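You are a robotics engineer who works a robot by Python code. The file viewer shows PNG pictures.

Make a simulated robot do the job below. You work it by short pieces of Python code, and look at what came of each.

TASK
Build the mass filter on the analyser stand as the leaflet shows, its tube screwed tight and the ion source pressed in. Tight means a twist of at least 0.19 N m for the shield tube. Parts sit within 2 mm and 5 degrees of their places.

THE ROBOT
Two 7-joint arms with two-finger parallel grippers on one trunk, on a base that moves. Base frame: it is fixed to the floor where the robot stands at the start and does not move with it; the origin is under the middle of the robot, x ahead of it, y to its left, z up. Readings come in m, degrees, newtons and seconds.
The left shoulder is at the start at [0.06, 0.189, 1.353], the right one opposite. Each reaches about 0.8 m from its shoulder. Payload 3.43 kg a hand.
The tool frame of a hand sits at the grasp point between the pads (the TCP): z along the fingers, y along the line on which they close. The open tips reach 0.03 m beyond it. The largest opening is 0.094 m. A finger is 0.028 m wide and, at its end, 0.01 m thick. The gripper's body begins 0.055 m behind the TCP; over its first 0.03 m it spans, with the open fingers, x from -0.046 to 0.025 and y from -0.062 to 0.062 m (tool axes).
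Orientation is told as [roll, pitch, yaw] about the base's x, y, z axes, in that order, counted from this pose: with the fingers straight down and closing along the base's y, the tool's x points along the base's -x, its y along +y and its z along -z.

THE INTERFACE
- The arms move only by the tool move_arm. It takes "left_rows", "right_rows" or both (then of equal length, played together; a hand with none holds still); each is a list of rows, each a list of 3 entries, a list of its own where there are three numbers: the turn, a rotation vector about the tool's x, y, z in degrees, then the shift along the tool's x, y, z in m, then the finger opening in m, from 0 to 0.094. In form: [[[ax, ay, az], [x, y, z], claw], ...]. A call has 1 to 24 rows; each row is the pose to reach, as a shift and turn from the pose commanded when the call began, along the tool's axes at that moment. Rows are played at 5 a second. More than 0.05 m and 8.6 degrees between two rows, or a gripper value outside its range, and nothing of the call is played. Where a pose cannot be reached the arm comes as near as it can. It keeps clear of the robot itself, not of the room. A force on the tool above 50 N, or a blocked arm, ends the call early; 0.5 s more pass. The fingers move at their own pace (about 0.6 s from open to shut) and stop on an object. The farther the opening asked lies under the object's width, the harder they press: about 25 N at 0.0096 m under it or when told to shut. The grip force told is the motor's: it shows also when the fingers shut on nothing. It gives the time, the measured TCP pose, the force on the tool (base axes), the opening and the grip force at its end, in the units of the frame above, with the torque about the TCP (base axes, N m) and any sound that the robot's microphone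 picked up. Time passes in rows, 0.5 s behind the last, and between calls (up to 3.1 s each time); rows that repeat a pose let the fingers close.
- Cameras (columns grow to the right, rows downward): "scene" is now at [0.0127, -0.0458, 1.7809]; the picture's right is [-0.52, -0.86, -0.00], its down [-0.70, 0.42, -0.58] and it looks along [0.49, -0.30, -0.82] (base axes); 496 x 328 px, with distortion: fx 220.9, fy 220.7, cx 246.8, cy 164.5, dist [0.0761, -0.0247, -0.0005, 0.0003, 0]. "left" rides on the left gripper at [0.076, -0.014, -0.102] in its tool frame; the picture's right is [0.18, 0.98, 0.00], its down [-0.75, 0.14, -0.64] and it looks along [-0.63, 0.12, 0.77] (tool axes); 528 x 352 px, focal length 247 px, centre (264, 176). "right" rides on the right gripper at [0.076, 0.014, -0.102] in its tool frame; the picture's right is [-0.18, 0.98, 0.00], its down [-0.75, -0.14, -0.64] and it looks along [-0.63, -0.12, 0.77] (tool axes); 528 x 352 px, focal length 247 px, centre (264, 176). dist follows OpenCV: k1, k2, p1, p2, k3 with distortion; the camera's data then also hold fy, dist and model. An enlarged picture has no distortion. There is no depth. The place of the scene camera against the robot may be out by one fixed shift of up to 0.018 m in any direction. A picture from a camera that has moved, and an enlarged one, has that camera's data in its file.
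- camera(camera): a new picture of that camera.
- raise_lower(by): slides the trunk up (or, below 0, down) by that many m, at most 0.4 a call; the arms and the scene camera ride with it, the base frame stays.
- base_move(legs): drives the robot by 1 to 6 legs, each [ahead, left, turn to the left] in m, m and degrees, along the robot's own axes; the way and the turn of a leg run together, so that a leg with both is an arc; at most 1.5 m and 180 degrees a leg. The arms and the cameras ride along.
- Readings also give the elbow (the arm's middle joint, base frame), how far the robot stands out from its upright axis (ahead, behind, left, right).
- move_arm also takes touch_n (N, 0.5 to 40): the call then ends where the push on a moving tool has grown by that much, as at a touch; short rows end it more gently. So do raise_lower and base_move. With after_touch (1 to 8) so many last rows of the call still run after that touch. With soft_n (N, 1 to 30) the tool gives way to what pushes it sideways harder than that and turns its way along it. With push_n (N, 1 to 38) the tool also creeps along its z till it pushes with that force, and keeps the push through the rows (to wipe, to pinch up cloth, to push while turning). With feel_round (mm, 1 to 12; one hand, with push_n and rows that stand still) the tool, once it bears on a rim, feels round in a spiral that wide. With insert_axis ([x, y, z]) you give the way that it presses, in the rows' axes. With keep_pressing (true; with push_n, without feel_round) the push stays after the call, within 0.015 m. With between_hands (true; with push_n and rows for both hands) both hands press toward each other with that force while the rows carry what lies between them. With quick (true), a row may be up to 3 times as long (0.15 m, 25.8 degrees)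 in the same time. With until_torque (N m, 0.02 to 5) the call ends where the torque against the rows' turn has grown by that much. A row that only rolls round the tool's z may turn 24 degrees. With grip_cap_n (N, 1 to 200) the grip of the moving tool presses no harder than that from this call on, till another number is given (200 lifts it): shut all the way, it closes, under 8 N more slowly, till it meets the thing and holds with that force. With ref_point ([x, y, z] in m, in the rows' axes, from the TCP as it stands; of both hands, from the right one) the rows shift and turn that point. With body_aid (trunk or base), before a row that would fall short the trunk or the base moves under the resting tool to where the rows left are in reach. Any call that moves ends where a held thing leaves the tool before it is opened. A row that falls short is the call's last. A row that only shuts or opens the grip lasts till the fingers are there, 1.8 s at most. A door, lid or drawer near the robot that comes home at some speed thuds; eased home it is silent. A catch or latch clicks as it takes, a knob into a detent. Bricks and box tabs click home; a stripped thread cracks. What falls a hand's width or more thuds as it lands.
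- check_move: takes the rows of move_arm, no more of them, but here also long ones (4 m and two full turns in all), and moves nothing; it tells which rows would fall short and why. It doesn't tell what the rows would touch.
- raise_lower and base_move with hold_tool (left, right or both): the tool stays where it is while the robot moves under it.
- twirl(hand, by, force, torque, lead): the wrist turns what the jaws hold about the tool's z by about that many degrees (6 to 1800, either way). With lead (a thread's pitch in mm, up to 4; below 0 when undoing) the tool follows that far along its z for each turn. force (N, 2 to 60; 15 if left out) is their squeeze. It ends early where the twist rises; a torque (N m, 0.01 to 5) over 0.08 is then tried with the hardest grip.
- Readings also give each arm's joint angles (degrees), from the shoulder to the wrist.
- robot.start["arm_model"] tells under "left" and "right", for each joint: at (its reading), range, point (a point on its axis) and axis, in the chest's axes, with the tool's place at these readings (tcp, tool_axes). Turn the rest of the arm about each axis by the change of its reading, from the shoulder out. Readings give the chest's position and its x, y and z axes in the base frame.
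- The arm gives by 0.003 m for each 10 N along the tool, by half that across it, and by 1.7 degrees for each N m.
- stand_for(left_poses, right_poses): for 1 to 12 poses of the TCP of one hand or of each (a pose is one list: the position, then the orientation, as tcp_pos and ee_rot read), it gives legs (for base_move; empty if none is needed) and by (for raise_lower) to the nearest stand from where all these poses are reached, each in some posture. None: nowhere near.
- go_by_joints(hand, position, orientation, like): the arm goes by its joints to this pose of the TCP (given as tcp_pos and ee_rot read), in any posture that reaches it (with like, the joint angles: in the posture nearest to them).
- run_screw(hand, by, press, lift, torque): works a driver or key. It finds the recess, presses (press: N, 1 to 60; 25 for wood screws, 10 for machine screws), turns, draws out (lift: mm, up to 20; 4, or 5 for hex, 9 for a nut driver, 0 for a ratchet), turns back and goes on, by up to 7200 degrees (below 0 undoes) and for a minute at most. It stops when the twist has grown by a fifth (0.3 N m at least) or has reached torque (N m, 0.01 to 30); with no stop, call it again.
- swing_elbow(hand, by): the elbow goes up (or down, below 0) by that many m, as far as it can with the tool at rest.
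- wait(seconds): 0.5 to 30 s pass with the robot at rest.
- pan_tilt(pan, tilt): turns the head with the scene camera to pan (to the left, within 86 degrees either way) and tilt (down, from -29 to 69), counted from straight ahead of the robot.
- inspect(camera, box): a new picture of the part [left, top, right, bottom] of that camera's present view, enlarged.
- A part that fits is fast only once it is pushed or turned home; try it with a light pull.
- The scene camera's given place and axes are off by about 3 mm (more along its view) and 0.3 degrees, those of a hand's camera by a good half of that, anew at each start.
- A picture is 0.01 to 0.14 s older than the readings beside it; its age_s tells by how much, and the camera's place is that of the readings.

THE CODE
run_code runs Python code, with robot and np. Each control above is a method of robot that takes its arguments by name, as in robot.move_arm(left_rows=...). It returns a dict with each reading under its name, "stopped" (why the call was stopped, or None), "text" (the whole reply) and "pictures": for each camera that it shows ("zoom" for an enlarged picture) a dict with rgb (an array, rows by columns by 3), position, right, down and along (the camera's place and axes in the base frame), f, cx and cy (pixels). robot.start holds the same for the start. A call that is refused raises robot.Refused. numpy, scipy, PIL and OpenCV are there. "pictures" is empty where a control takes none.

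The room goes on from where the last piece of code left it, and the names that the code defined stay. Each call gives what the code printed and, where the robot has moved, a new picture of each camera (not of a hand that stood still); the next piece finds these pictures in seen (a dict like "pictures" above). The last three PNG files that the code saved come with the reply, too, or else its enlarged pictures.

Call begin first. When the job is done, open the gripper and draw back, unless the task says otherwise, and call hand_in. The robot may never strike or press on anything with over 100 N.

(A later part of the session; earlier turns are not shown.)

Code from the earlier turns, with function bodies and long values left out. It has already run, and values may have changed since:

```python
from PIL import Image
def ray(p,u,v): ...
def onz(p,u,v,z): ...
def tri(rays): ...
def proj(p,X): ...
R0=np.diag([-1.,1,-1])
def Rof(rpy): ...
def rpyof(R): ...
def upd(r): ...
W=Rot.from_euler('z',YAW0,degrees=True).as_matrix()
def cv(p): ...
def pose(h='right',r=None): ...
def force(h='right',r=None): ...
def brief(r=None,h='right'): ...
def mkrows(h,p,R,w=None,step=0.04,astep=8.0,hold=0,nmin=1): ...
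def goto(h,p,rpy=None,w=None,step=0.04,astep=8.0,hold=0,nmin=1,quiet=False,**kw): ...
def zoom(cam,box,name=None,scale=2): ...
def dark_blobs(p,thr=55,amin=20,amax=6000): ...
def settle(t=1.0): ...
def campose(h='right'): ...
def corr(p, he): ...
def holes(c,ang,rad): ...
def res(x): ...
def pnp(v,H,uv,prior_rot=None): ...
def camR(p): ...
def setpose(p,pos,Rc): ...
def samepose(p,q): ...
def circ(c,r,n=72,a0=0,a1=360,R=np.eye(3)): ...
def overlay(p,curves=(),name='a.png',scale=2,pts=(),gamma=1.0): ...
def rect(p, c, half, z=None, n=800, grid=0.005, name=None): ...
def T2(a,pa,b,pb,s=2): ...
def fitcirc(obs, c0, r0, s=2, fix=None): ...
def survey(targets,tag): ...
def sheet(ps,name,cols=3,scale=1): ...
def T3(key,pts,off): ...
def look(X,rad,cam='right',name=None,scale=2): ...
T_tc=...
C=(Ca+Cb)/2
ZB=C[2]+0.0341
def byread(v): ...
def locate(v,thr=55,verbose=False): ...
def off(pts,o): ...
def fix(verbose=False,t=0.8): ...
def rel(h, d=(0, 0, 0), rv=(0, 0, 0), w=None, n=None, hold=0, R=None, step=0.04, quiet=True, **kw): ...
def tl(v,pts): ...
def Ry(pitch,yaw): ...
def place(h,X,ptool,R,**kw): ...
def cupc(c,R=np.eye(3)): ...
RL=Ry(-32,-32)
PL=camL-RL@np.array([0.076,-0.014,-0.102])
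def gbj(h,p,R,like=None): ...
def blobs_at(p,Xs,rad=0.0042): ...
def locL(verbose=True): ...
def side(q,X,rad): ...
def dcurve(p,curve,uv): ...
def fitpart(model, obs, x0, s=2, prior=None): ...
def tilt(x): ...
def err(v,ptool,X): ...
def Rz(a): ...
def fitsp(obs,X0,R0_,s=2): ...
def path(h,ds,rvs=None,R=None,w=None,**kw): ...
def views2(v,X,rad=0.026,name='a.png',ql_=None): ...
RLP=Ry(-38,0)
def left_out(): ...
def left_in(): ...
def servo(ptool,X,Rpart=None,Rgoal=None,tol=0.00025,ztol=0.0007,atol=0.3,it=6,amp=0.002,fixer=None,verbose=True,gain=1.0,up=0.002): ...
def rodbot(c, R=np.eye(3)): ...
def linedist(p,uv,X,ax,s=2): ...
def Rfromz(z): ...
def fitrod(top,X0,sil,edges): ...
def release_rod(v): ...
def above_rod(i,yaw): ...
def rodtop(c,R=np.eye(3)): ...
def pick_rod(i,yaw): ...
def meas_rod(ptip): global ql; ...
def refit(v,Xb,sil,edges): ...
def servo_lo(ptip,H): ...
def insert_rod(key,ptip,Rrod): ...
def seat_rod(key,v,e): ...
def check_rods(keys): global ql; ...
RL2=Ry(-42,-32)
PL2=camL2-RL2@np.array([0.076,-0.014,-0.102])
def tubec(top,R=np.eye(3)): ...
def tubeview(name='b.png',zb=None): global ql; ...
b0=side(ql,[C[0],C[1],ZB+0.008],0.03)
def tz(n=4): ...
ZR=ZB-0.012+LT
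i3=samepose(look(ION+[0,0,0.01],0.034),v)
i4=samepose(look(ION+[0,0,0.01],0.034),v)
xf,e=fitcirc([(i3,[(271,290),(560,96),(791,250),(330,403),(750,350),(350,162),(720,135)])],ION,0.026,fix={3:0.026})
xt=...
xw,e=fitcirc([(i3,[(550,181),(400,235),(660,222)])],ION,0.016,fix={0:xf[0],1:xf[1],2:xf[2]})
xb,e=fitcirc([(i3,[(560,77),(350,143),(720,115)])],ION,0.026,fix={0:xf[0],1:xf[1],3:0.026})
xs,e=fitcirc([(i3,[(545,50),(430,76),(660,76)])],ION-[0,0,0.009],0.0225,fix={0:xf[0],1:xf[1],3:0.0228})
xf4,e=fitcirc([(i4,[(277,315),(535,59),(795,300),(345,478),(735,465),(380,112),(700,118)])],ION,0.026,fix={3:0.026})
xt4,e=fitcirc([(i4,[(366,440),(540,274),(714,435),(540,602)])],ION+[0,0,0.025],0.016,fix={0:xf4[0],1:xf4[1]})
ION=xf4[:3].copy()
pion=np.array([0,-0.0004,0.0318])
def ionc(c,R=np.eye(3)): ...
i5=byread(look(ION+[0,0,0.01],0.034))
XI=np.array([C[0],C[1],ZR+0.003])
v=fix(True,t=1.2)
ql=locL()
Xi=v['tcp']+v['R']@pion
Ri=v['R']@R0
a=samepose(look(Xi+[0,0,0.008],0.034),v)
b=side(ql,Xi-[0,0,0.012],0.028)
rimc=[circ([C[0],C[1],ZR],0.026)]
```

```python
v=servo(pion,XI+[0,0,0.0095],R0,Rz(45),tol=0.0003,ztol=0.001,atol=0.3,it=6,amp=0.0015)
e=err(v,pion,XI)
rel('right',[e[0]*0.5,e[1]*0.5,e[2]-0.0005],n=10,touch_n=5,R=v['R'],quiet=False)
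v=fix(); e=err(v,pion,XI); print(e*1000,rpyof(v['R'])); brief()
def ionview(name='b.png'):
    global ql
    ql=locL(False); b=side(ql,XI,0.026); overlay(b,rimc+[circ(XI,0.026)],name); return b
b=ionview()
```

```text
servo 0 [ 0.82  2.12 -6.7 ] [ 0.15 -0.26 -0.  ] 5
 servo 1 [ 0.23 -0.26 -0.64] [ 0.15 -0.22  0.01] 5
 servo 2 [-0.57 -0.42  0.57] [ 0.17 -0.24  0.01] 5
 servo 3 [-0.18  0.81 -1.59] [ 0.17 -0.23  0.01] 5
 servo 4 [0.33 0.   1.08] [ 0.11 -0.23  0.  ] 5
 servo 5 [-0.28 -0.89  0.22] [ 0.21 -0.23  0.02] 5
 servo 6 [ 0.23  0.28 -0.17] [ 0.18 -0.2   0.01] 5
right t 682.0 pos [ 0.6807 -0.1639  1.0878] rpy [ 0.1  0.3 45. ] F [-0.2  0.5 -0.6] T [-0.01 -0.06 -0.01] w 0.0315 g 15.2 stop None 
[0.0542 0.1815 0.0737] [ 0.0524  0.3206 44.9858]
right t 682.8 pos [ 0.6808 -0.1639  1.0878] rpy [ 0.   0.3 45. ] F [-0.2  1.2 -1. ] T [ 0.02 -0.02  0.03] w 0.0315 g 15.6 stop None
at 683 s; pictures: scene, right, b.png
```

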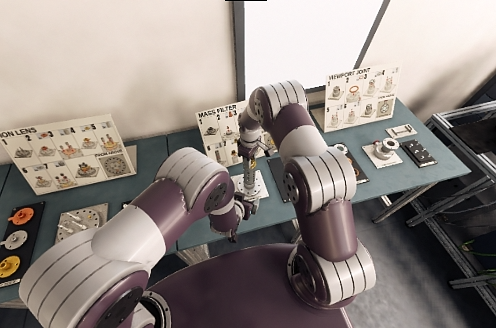

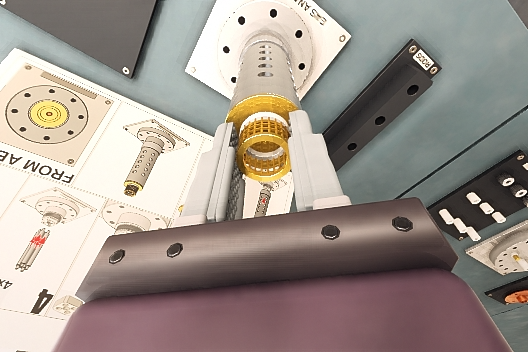

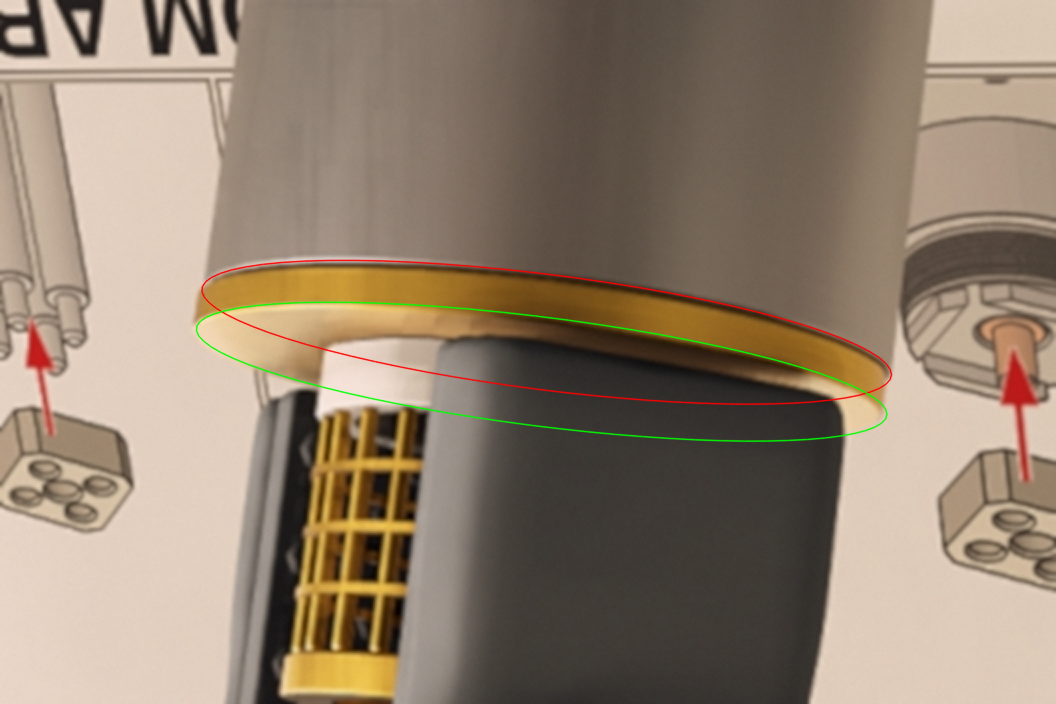

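```python
r=upd(robot.move_arm(right_rows=[[[0,0,0],[0,0,0],0.0]]*14,push_n=22)); print(r['text'])
v=fix(); e=err(v,pion,XI); print(e*1000,rpyof(v['R'])); brief()
b=ionview()
```

```text
clock: 685.8
left_tcp_pos: [0.4494, -0.2704, 1.0815]
left_ee_rot: [0.0, -42.1, -53.3]
left_force: [-0.7, 0.2, -0.3]
left_mean force: [-0.09, 0.18, 0.03]
left_torque: [-0.01, -0.02, 0.01]
left_width: 0.0935
left_grip_force: 0.1
left_joint angles: [-49.8, 24.4, 57.1, 97.4, 18.4, -41.0, -0.6]
left_elbow: [0.3546, -0.1219, 1.5051]
right_tcp_pos: [0.5755, -0.3987, 1.0875]
right_ee_rot: [-0.1, 0.0, 23.9]
right_force: [-2.5, 0.9, 19.9]
right_mean force: [-3.24, 0.66, 19.46]
right_torque: [0.06, 0.1, 0.0]
right_width: 0.0315
right_grip_force: 16.0
right_joint angles: [-3.4, 46.3, 24.2, 76.0, -0.2, 33.5, -41.6]
right_elbow: [0.4053, -0.3435, 1.4967]
right joints allow a turn about the tool's z of: [210.0, -130.0]
trunk travel left (down, up): [-0.94, 0.05]
robot x, y, heading: [0.1541, -0.0627, -21.3]
stands out: [0.564, 0.258, 0.281, 0.267]
chest position: [0.1558, -0.0606, 1.3677]
chest axes: [[0.9315, -0.3636, 0.0009], [0.3636, 0.9315, 0.0002], [-0.0009, 0.0001, 1.0]]
head pan, tilt: [-15.0, 56.1]
heard: snap
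[0.0148 0.058  0.3372] [-0.0774 -0.0006 45.0747]
right t 686.6 pos [ 0.6807 -0.1636  1.0875] rpy [-0.1  0.  45.1] F [-3.4 -0.8 20.5] T [0.02 0.14 0.03] w 0.0315 g 15.0 stop None
at 687 s; pictures: scene, b.png
```

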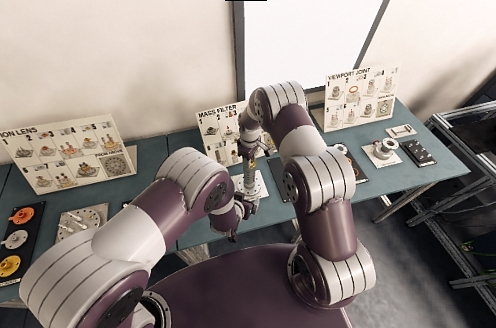

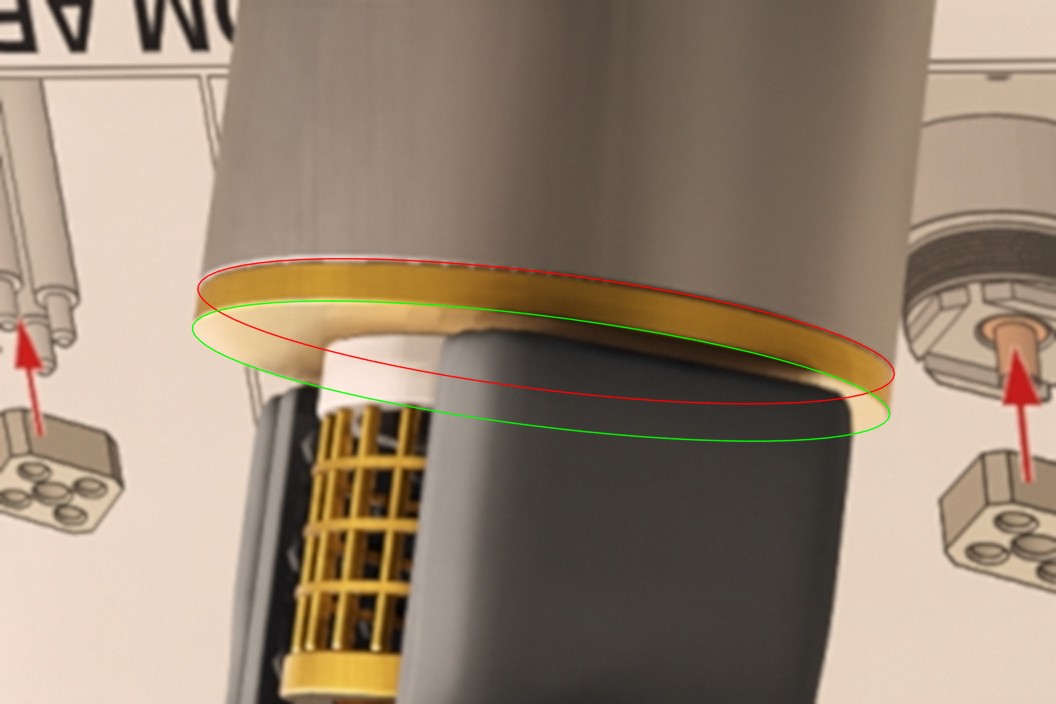

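```python
for i in range(16):
    Fz=force()[0][2]
    dz=0.0015 if Fz>8 else 0.0005
    r=rel('right',[0,0,dz],n=1,hold=2,R=v['R']); mf=W.T@np.array(r['right_mean force']) if 'right_mean force' in r else force()[0]
    print(i,np.round(mf,1),np.round(pose()[0],4),[l for l in r['text'].split('\n') if 'heard' in l])
    if mf[2]<-3.8: break
v=fix(); print(err(v,pion,XI)*1000); brief()
b=ionview()
```

```text
0 [-3.6 -2.1 17. ] [ 0.6808 -0.1635  1.0875] []
1 [-3.1 -0.6 12.6] [ 0.6807 -0.1636  1.0875] []
2 [-2.7  0.1 11. ] [ 0.6807 -0.1636  1.0875] []
3 [-2.6  1.2  6.5] [ 0.6807 -0.1636  1.0875] []
4 [-2.3  0.3  6.8] [ 0.6807 -0.1636  1.0875] []
5 [-1.8  0.5  7.1] [ 0.6808 -0.1636  1.0875] []
6 [-2.2  0.9  5. ] [ 0.6808 -0.1636  1.0875] []
7 [-1.6  0.6  2.7] [ 0.6807 -0.1636  1.0875] []
8 [-1.3  1.5  2.6] [ 0.6807 -0.1636  1.0875] []
9 [-0.7  1.3  0.2] [ 0.6808 -0.1636  1.0875] []
10 [-0.9  1.1 -0.2] [ 0.6808 -0.1636  1.0875] []
11 [-0.9  1.2 -3.5] [ 0.6808 -0.1636  1.0875] []
12 [-0.9  1.6 -3.6] [ 0.6808 -0.1636  1.0875] []
13 [-1.5  2.2 -5.1] [ 0.6808 -0.1636  1.0875] []
[-0.0446 -0.082   0.3349]
right t 697.2 pos [ 0.6808 -0.1636  1.0875] rpy [-0.1  0.2 45. ] F [-1.3  2.5 -5.5] T [ 0.06 -0.1   0.02] w 0.0315 g 15.7 stop None
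at 697 s; pictures: scene, b.png
```

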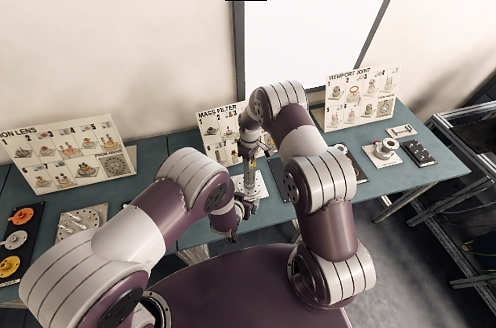

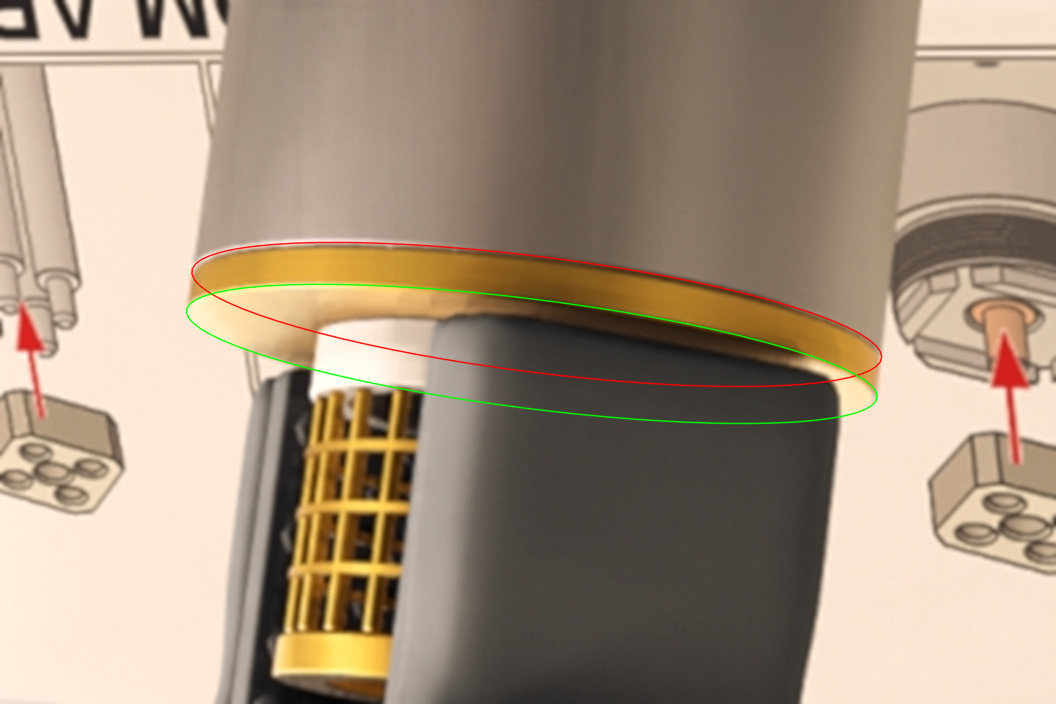

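```python
rel('right',[0,0,-0.0015],n=2,hold=1,R=v['R'],quiet=False)
rel('right',w=0.055,hold=3,quiet=False)
rel('right',[0,0,0.05],step=0.015,R=v['R'],quiet=False)
rel('right',[0,0,0.04],w=0.094,R=v['R'])
settle(1); ql=locL()
b=side(ql,[C[0],C[1],0.99],0.125); im=overlay(b,[],None); Image.fromarray(im[::-1,::-1]).save('b.png')
# camera straight above the axis
Rv=Ry(12,0); 
p=np.array([C[0],C[1],1.30])-Rv@T_tc; print(p, robot.check_move(right_rows=mkrows('right',p,Rv))['text'])
```

```text
right t 697.9 pos [ 0.6808 -0.1636  1.0875] rpy [-0.1  0.2 45. ] F [-1.5  2.3 -4.3] T [ 0.03 -0.06  0.02] w 0.0315 g 15.5 stop None 
right t 699.1 pos [ 0.6816 -0.1636  1.0882] rpy [ 0.   0.2 45. ] F [-0.8 -0.7  1.6] T [-0.01  0.01  0.02] w 0.0547 g 0.0 stop None 
right t 700.3 pos [ 0.6809 -0.1642  1.137 ] rpy [ 0.   0.2 45. ] F [0.8 0.9 0.5] T [0.02 0.02 0.01] w 0.0547 g 0.0 stop None 
left n 5 shift [-1.56 -1.71 -2.23] rot [-0.13  0.08 -0.09] err 0.027
[ 0.7367 -0.1786  1.182 ] right hand would fall short: row 4, 5, 6 (row 4: joint 6 at its end (1 is at the shoulder); short by 0.01 m and 7.0 degrees; no clear posture reaches the last pose from here; it does with the base 0.1 m ahead and 0.0 to the left; it does with the tool turned by [6.0, -14.0, -2.0] degrees about the base axes; with body_aid the robot looks for a place from which the rows are in reach)
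at 702 s; pictures: scene, right, b.png
```

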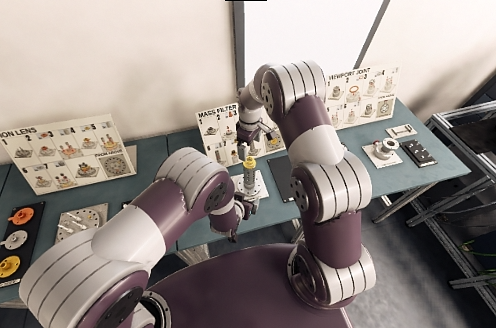

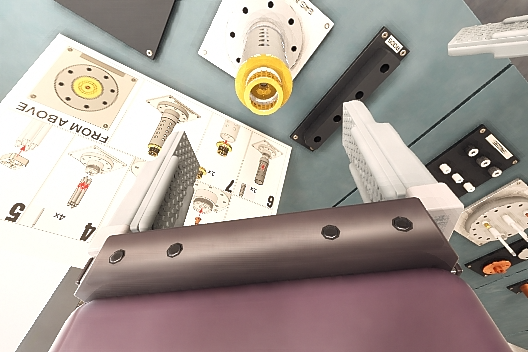

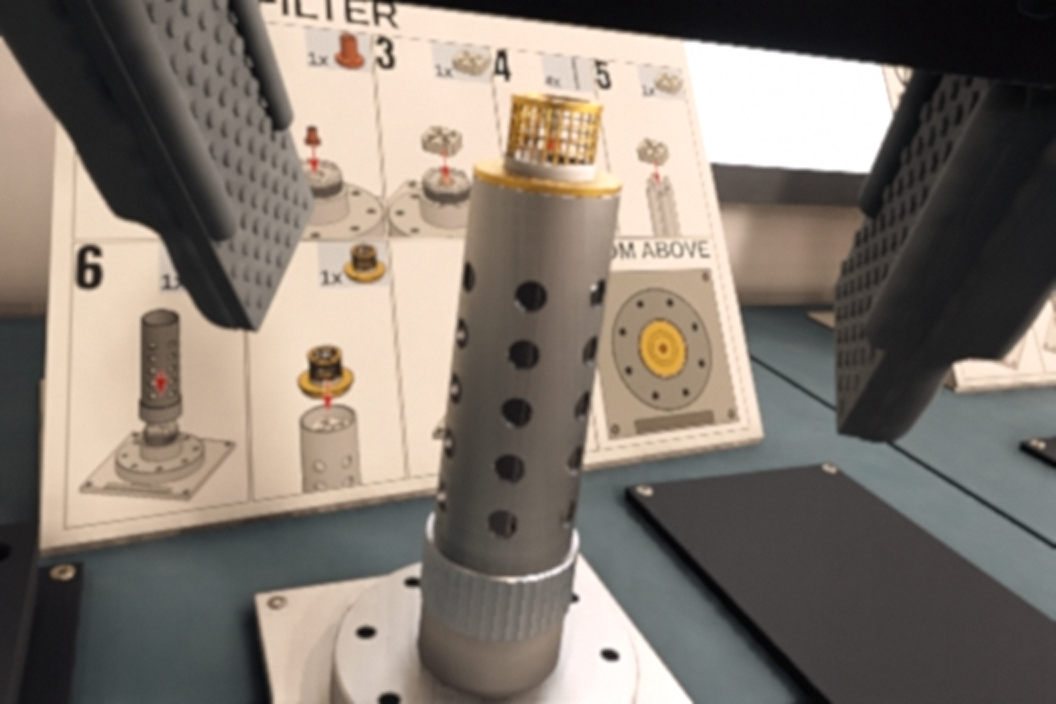

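```python
b1=side(ql,XI+[0,0,0.008],0.03); o1=overlay(b1,[circ(XI,0.026),circ(XI+[0,0,0.026],0.016)],None,scale=1)
goto('left',PL,RL,step=0.025,quiet=True); settle(1); ql=locL(False); b2=side(ql,[C[0],C[1],ZB+0.008],0.03)
Rv=Ry(10,100); p=np.array([C[0],C[1],1.29])-Rv@T_tc
ck=robot.check_move(right_rows=mkrows('right',p,Rv))['text']; print(ck)
tiles=[o1,b2['rgb'],b0['rgb']]
if 'every row' in ck:
    goto('right',p,Rv); v=fix(True); t=samepose(look(XI,0.03),v); tiles.append(overlay(t,[circ(XI,0.026)],None,scale=1))
sheet(tiles,'a.png',cols=2,scale=1.5)
goto('left',PL+[-0.02,0.02,0.10],RL,quiet=True); goto('left',[0.49,0.28,1.16],RLP)
p,R=pose(); goto('right',[p[0]-0.03,p[1]-0.05,1.22],Ry(0,60),quiet=True)
goto('right',[0.47,-0.50,1.22],Ry(0,0))
settle(1)
zoom('scene',[170,95,330,215],'b.png')
```

```text
every row is in reach
right t 706.8 pos [ 0.6843 -0.105   1.1755] rpy [ -0.3  10.2 100.1] F [-0.4  0.5  0.3] T [0.   0.02 0.01] w 0.0935 g 0.1 stop None 
locate: only 0
left t 712.3 pos [0.4904 0.2776 1.1572] rpy [ -0.  -38.3  -0.1] F [-0.3 -0.4  0.2] T [0.   0.02 0.02] w 0.0935 g 0.1 stop None 
right t 717.2 pos [ 0.4692 -0.4985  1.2173] rpy [-0.3  0.  -0. ] F [ 0.9  0.  -0.2] T [ 0.03  0.   -0.04] w 0.0935 g 0.1 stop None
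at 718 s; pictures: scene, right, left, a.png, b.png
```

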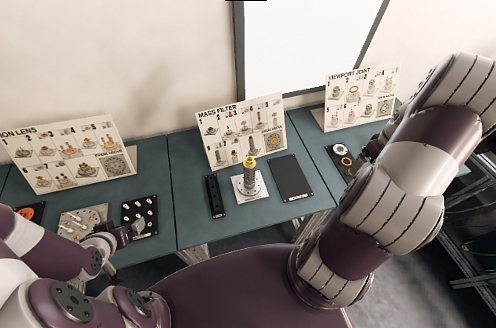

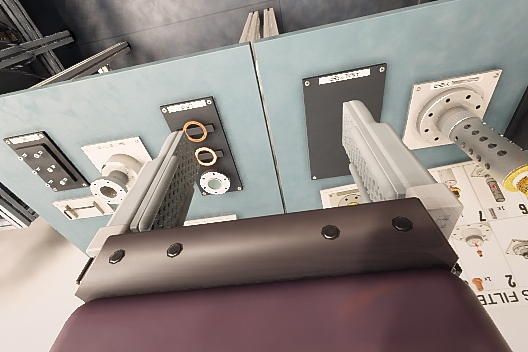

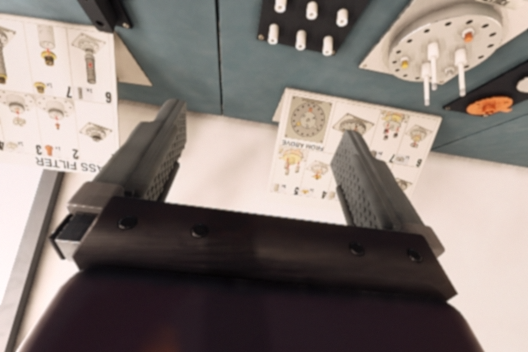

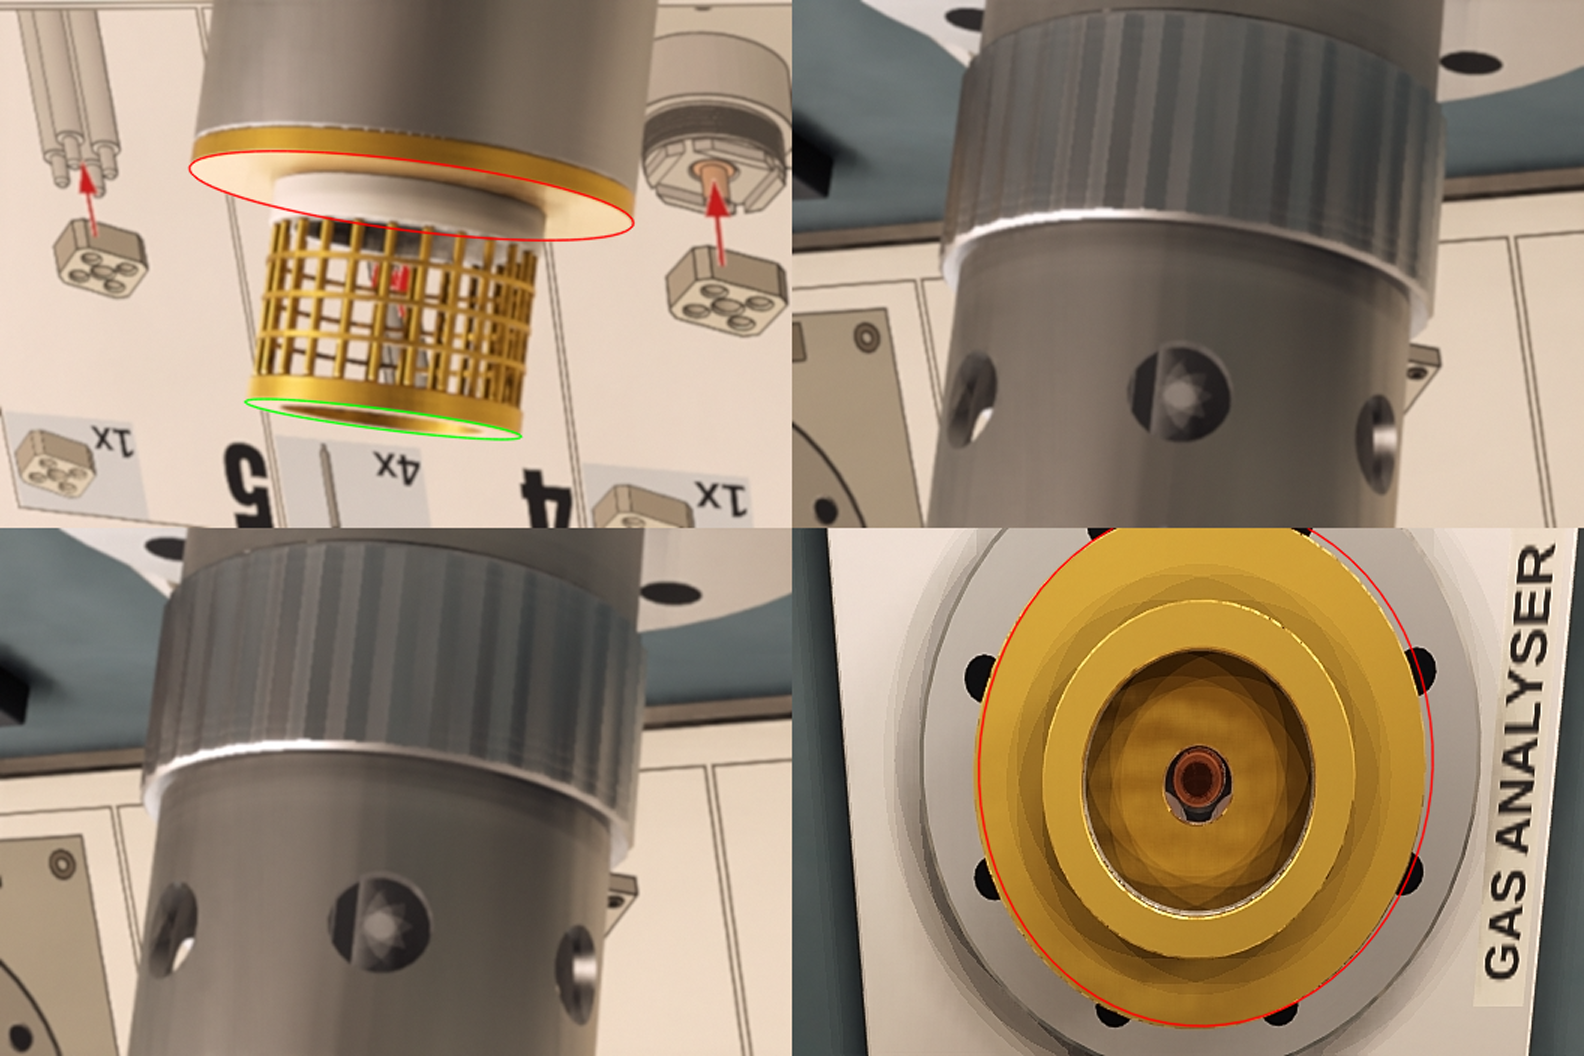

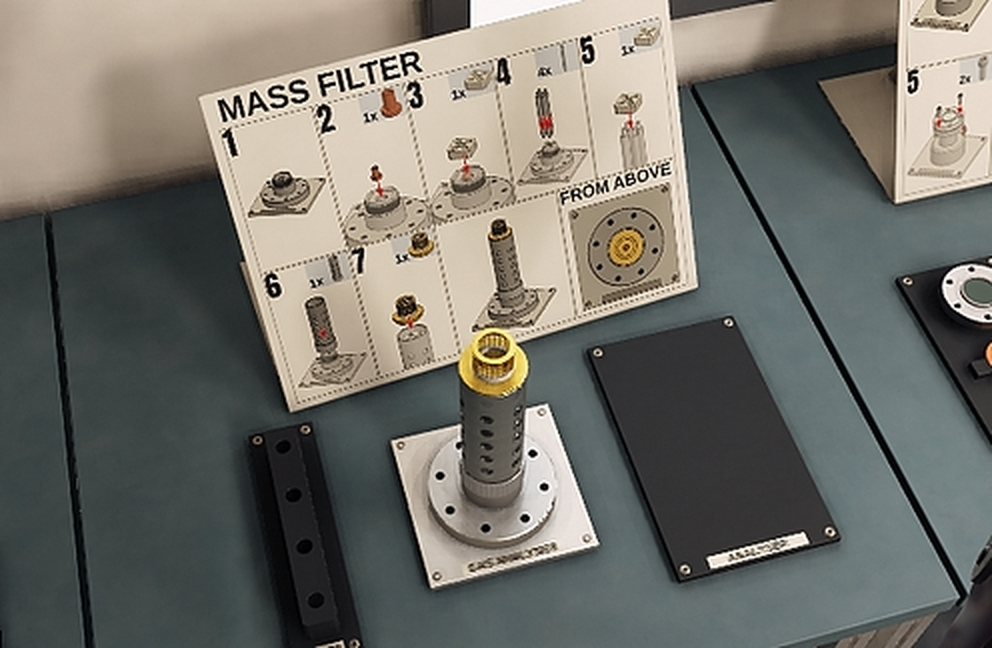

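Request:
hand_in()

```text
Handed in.
```

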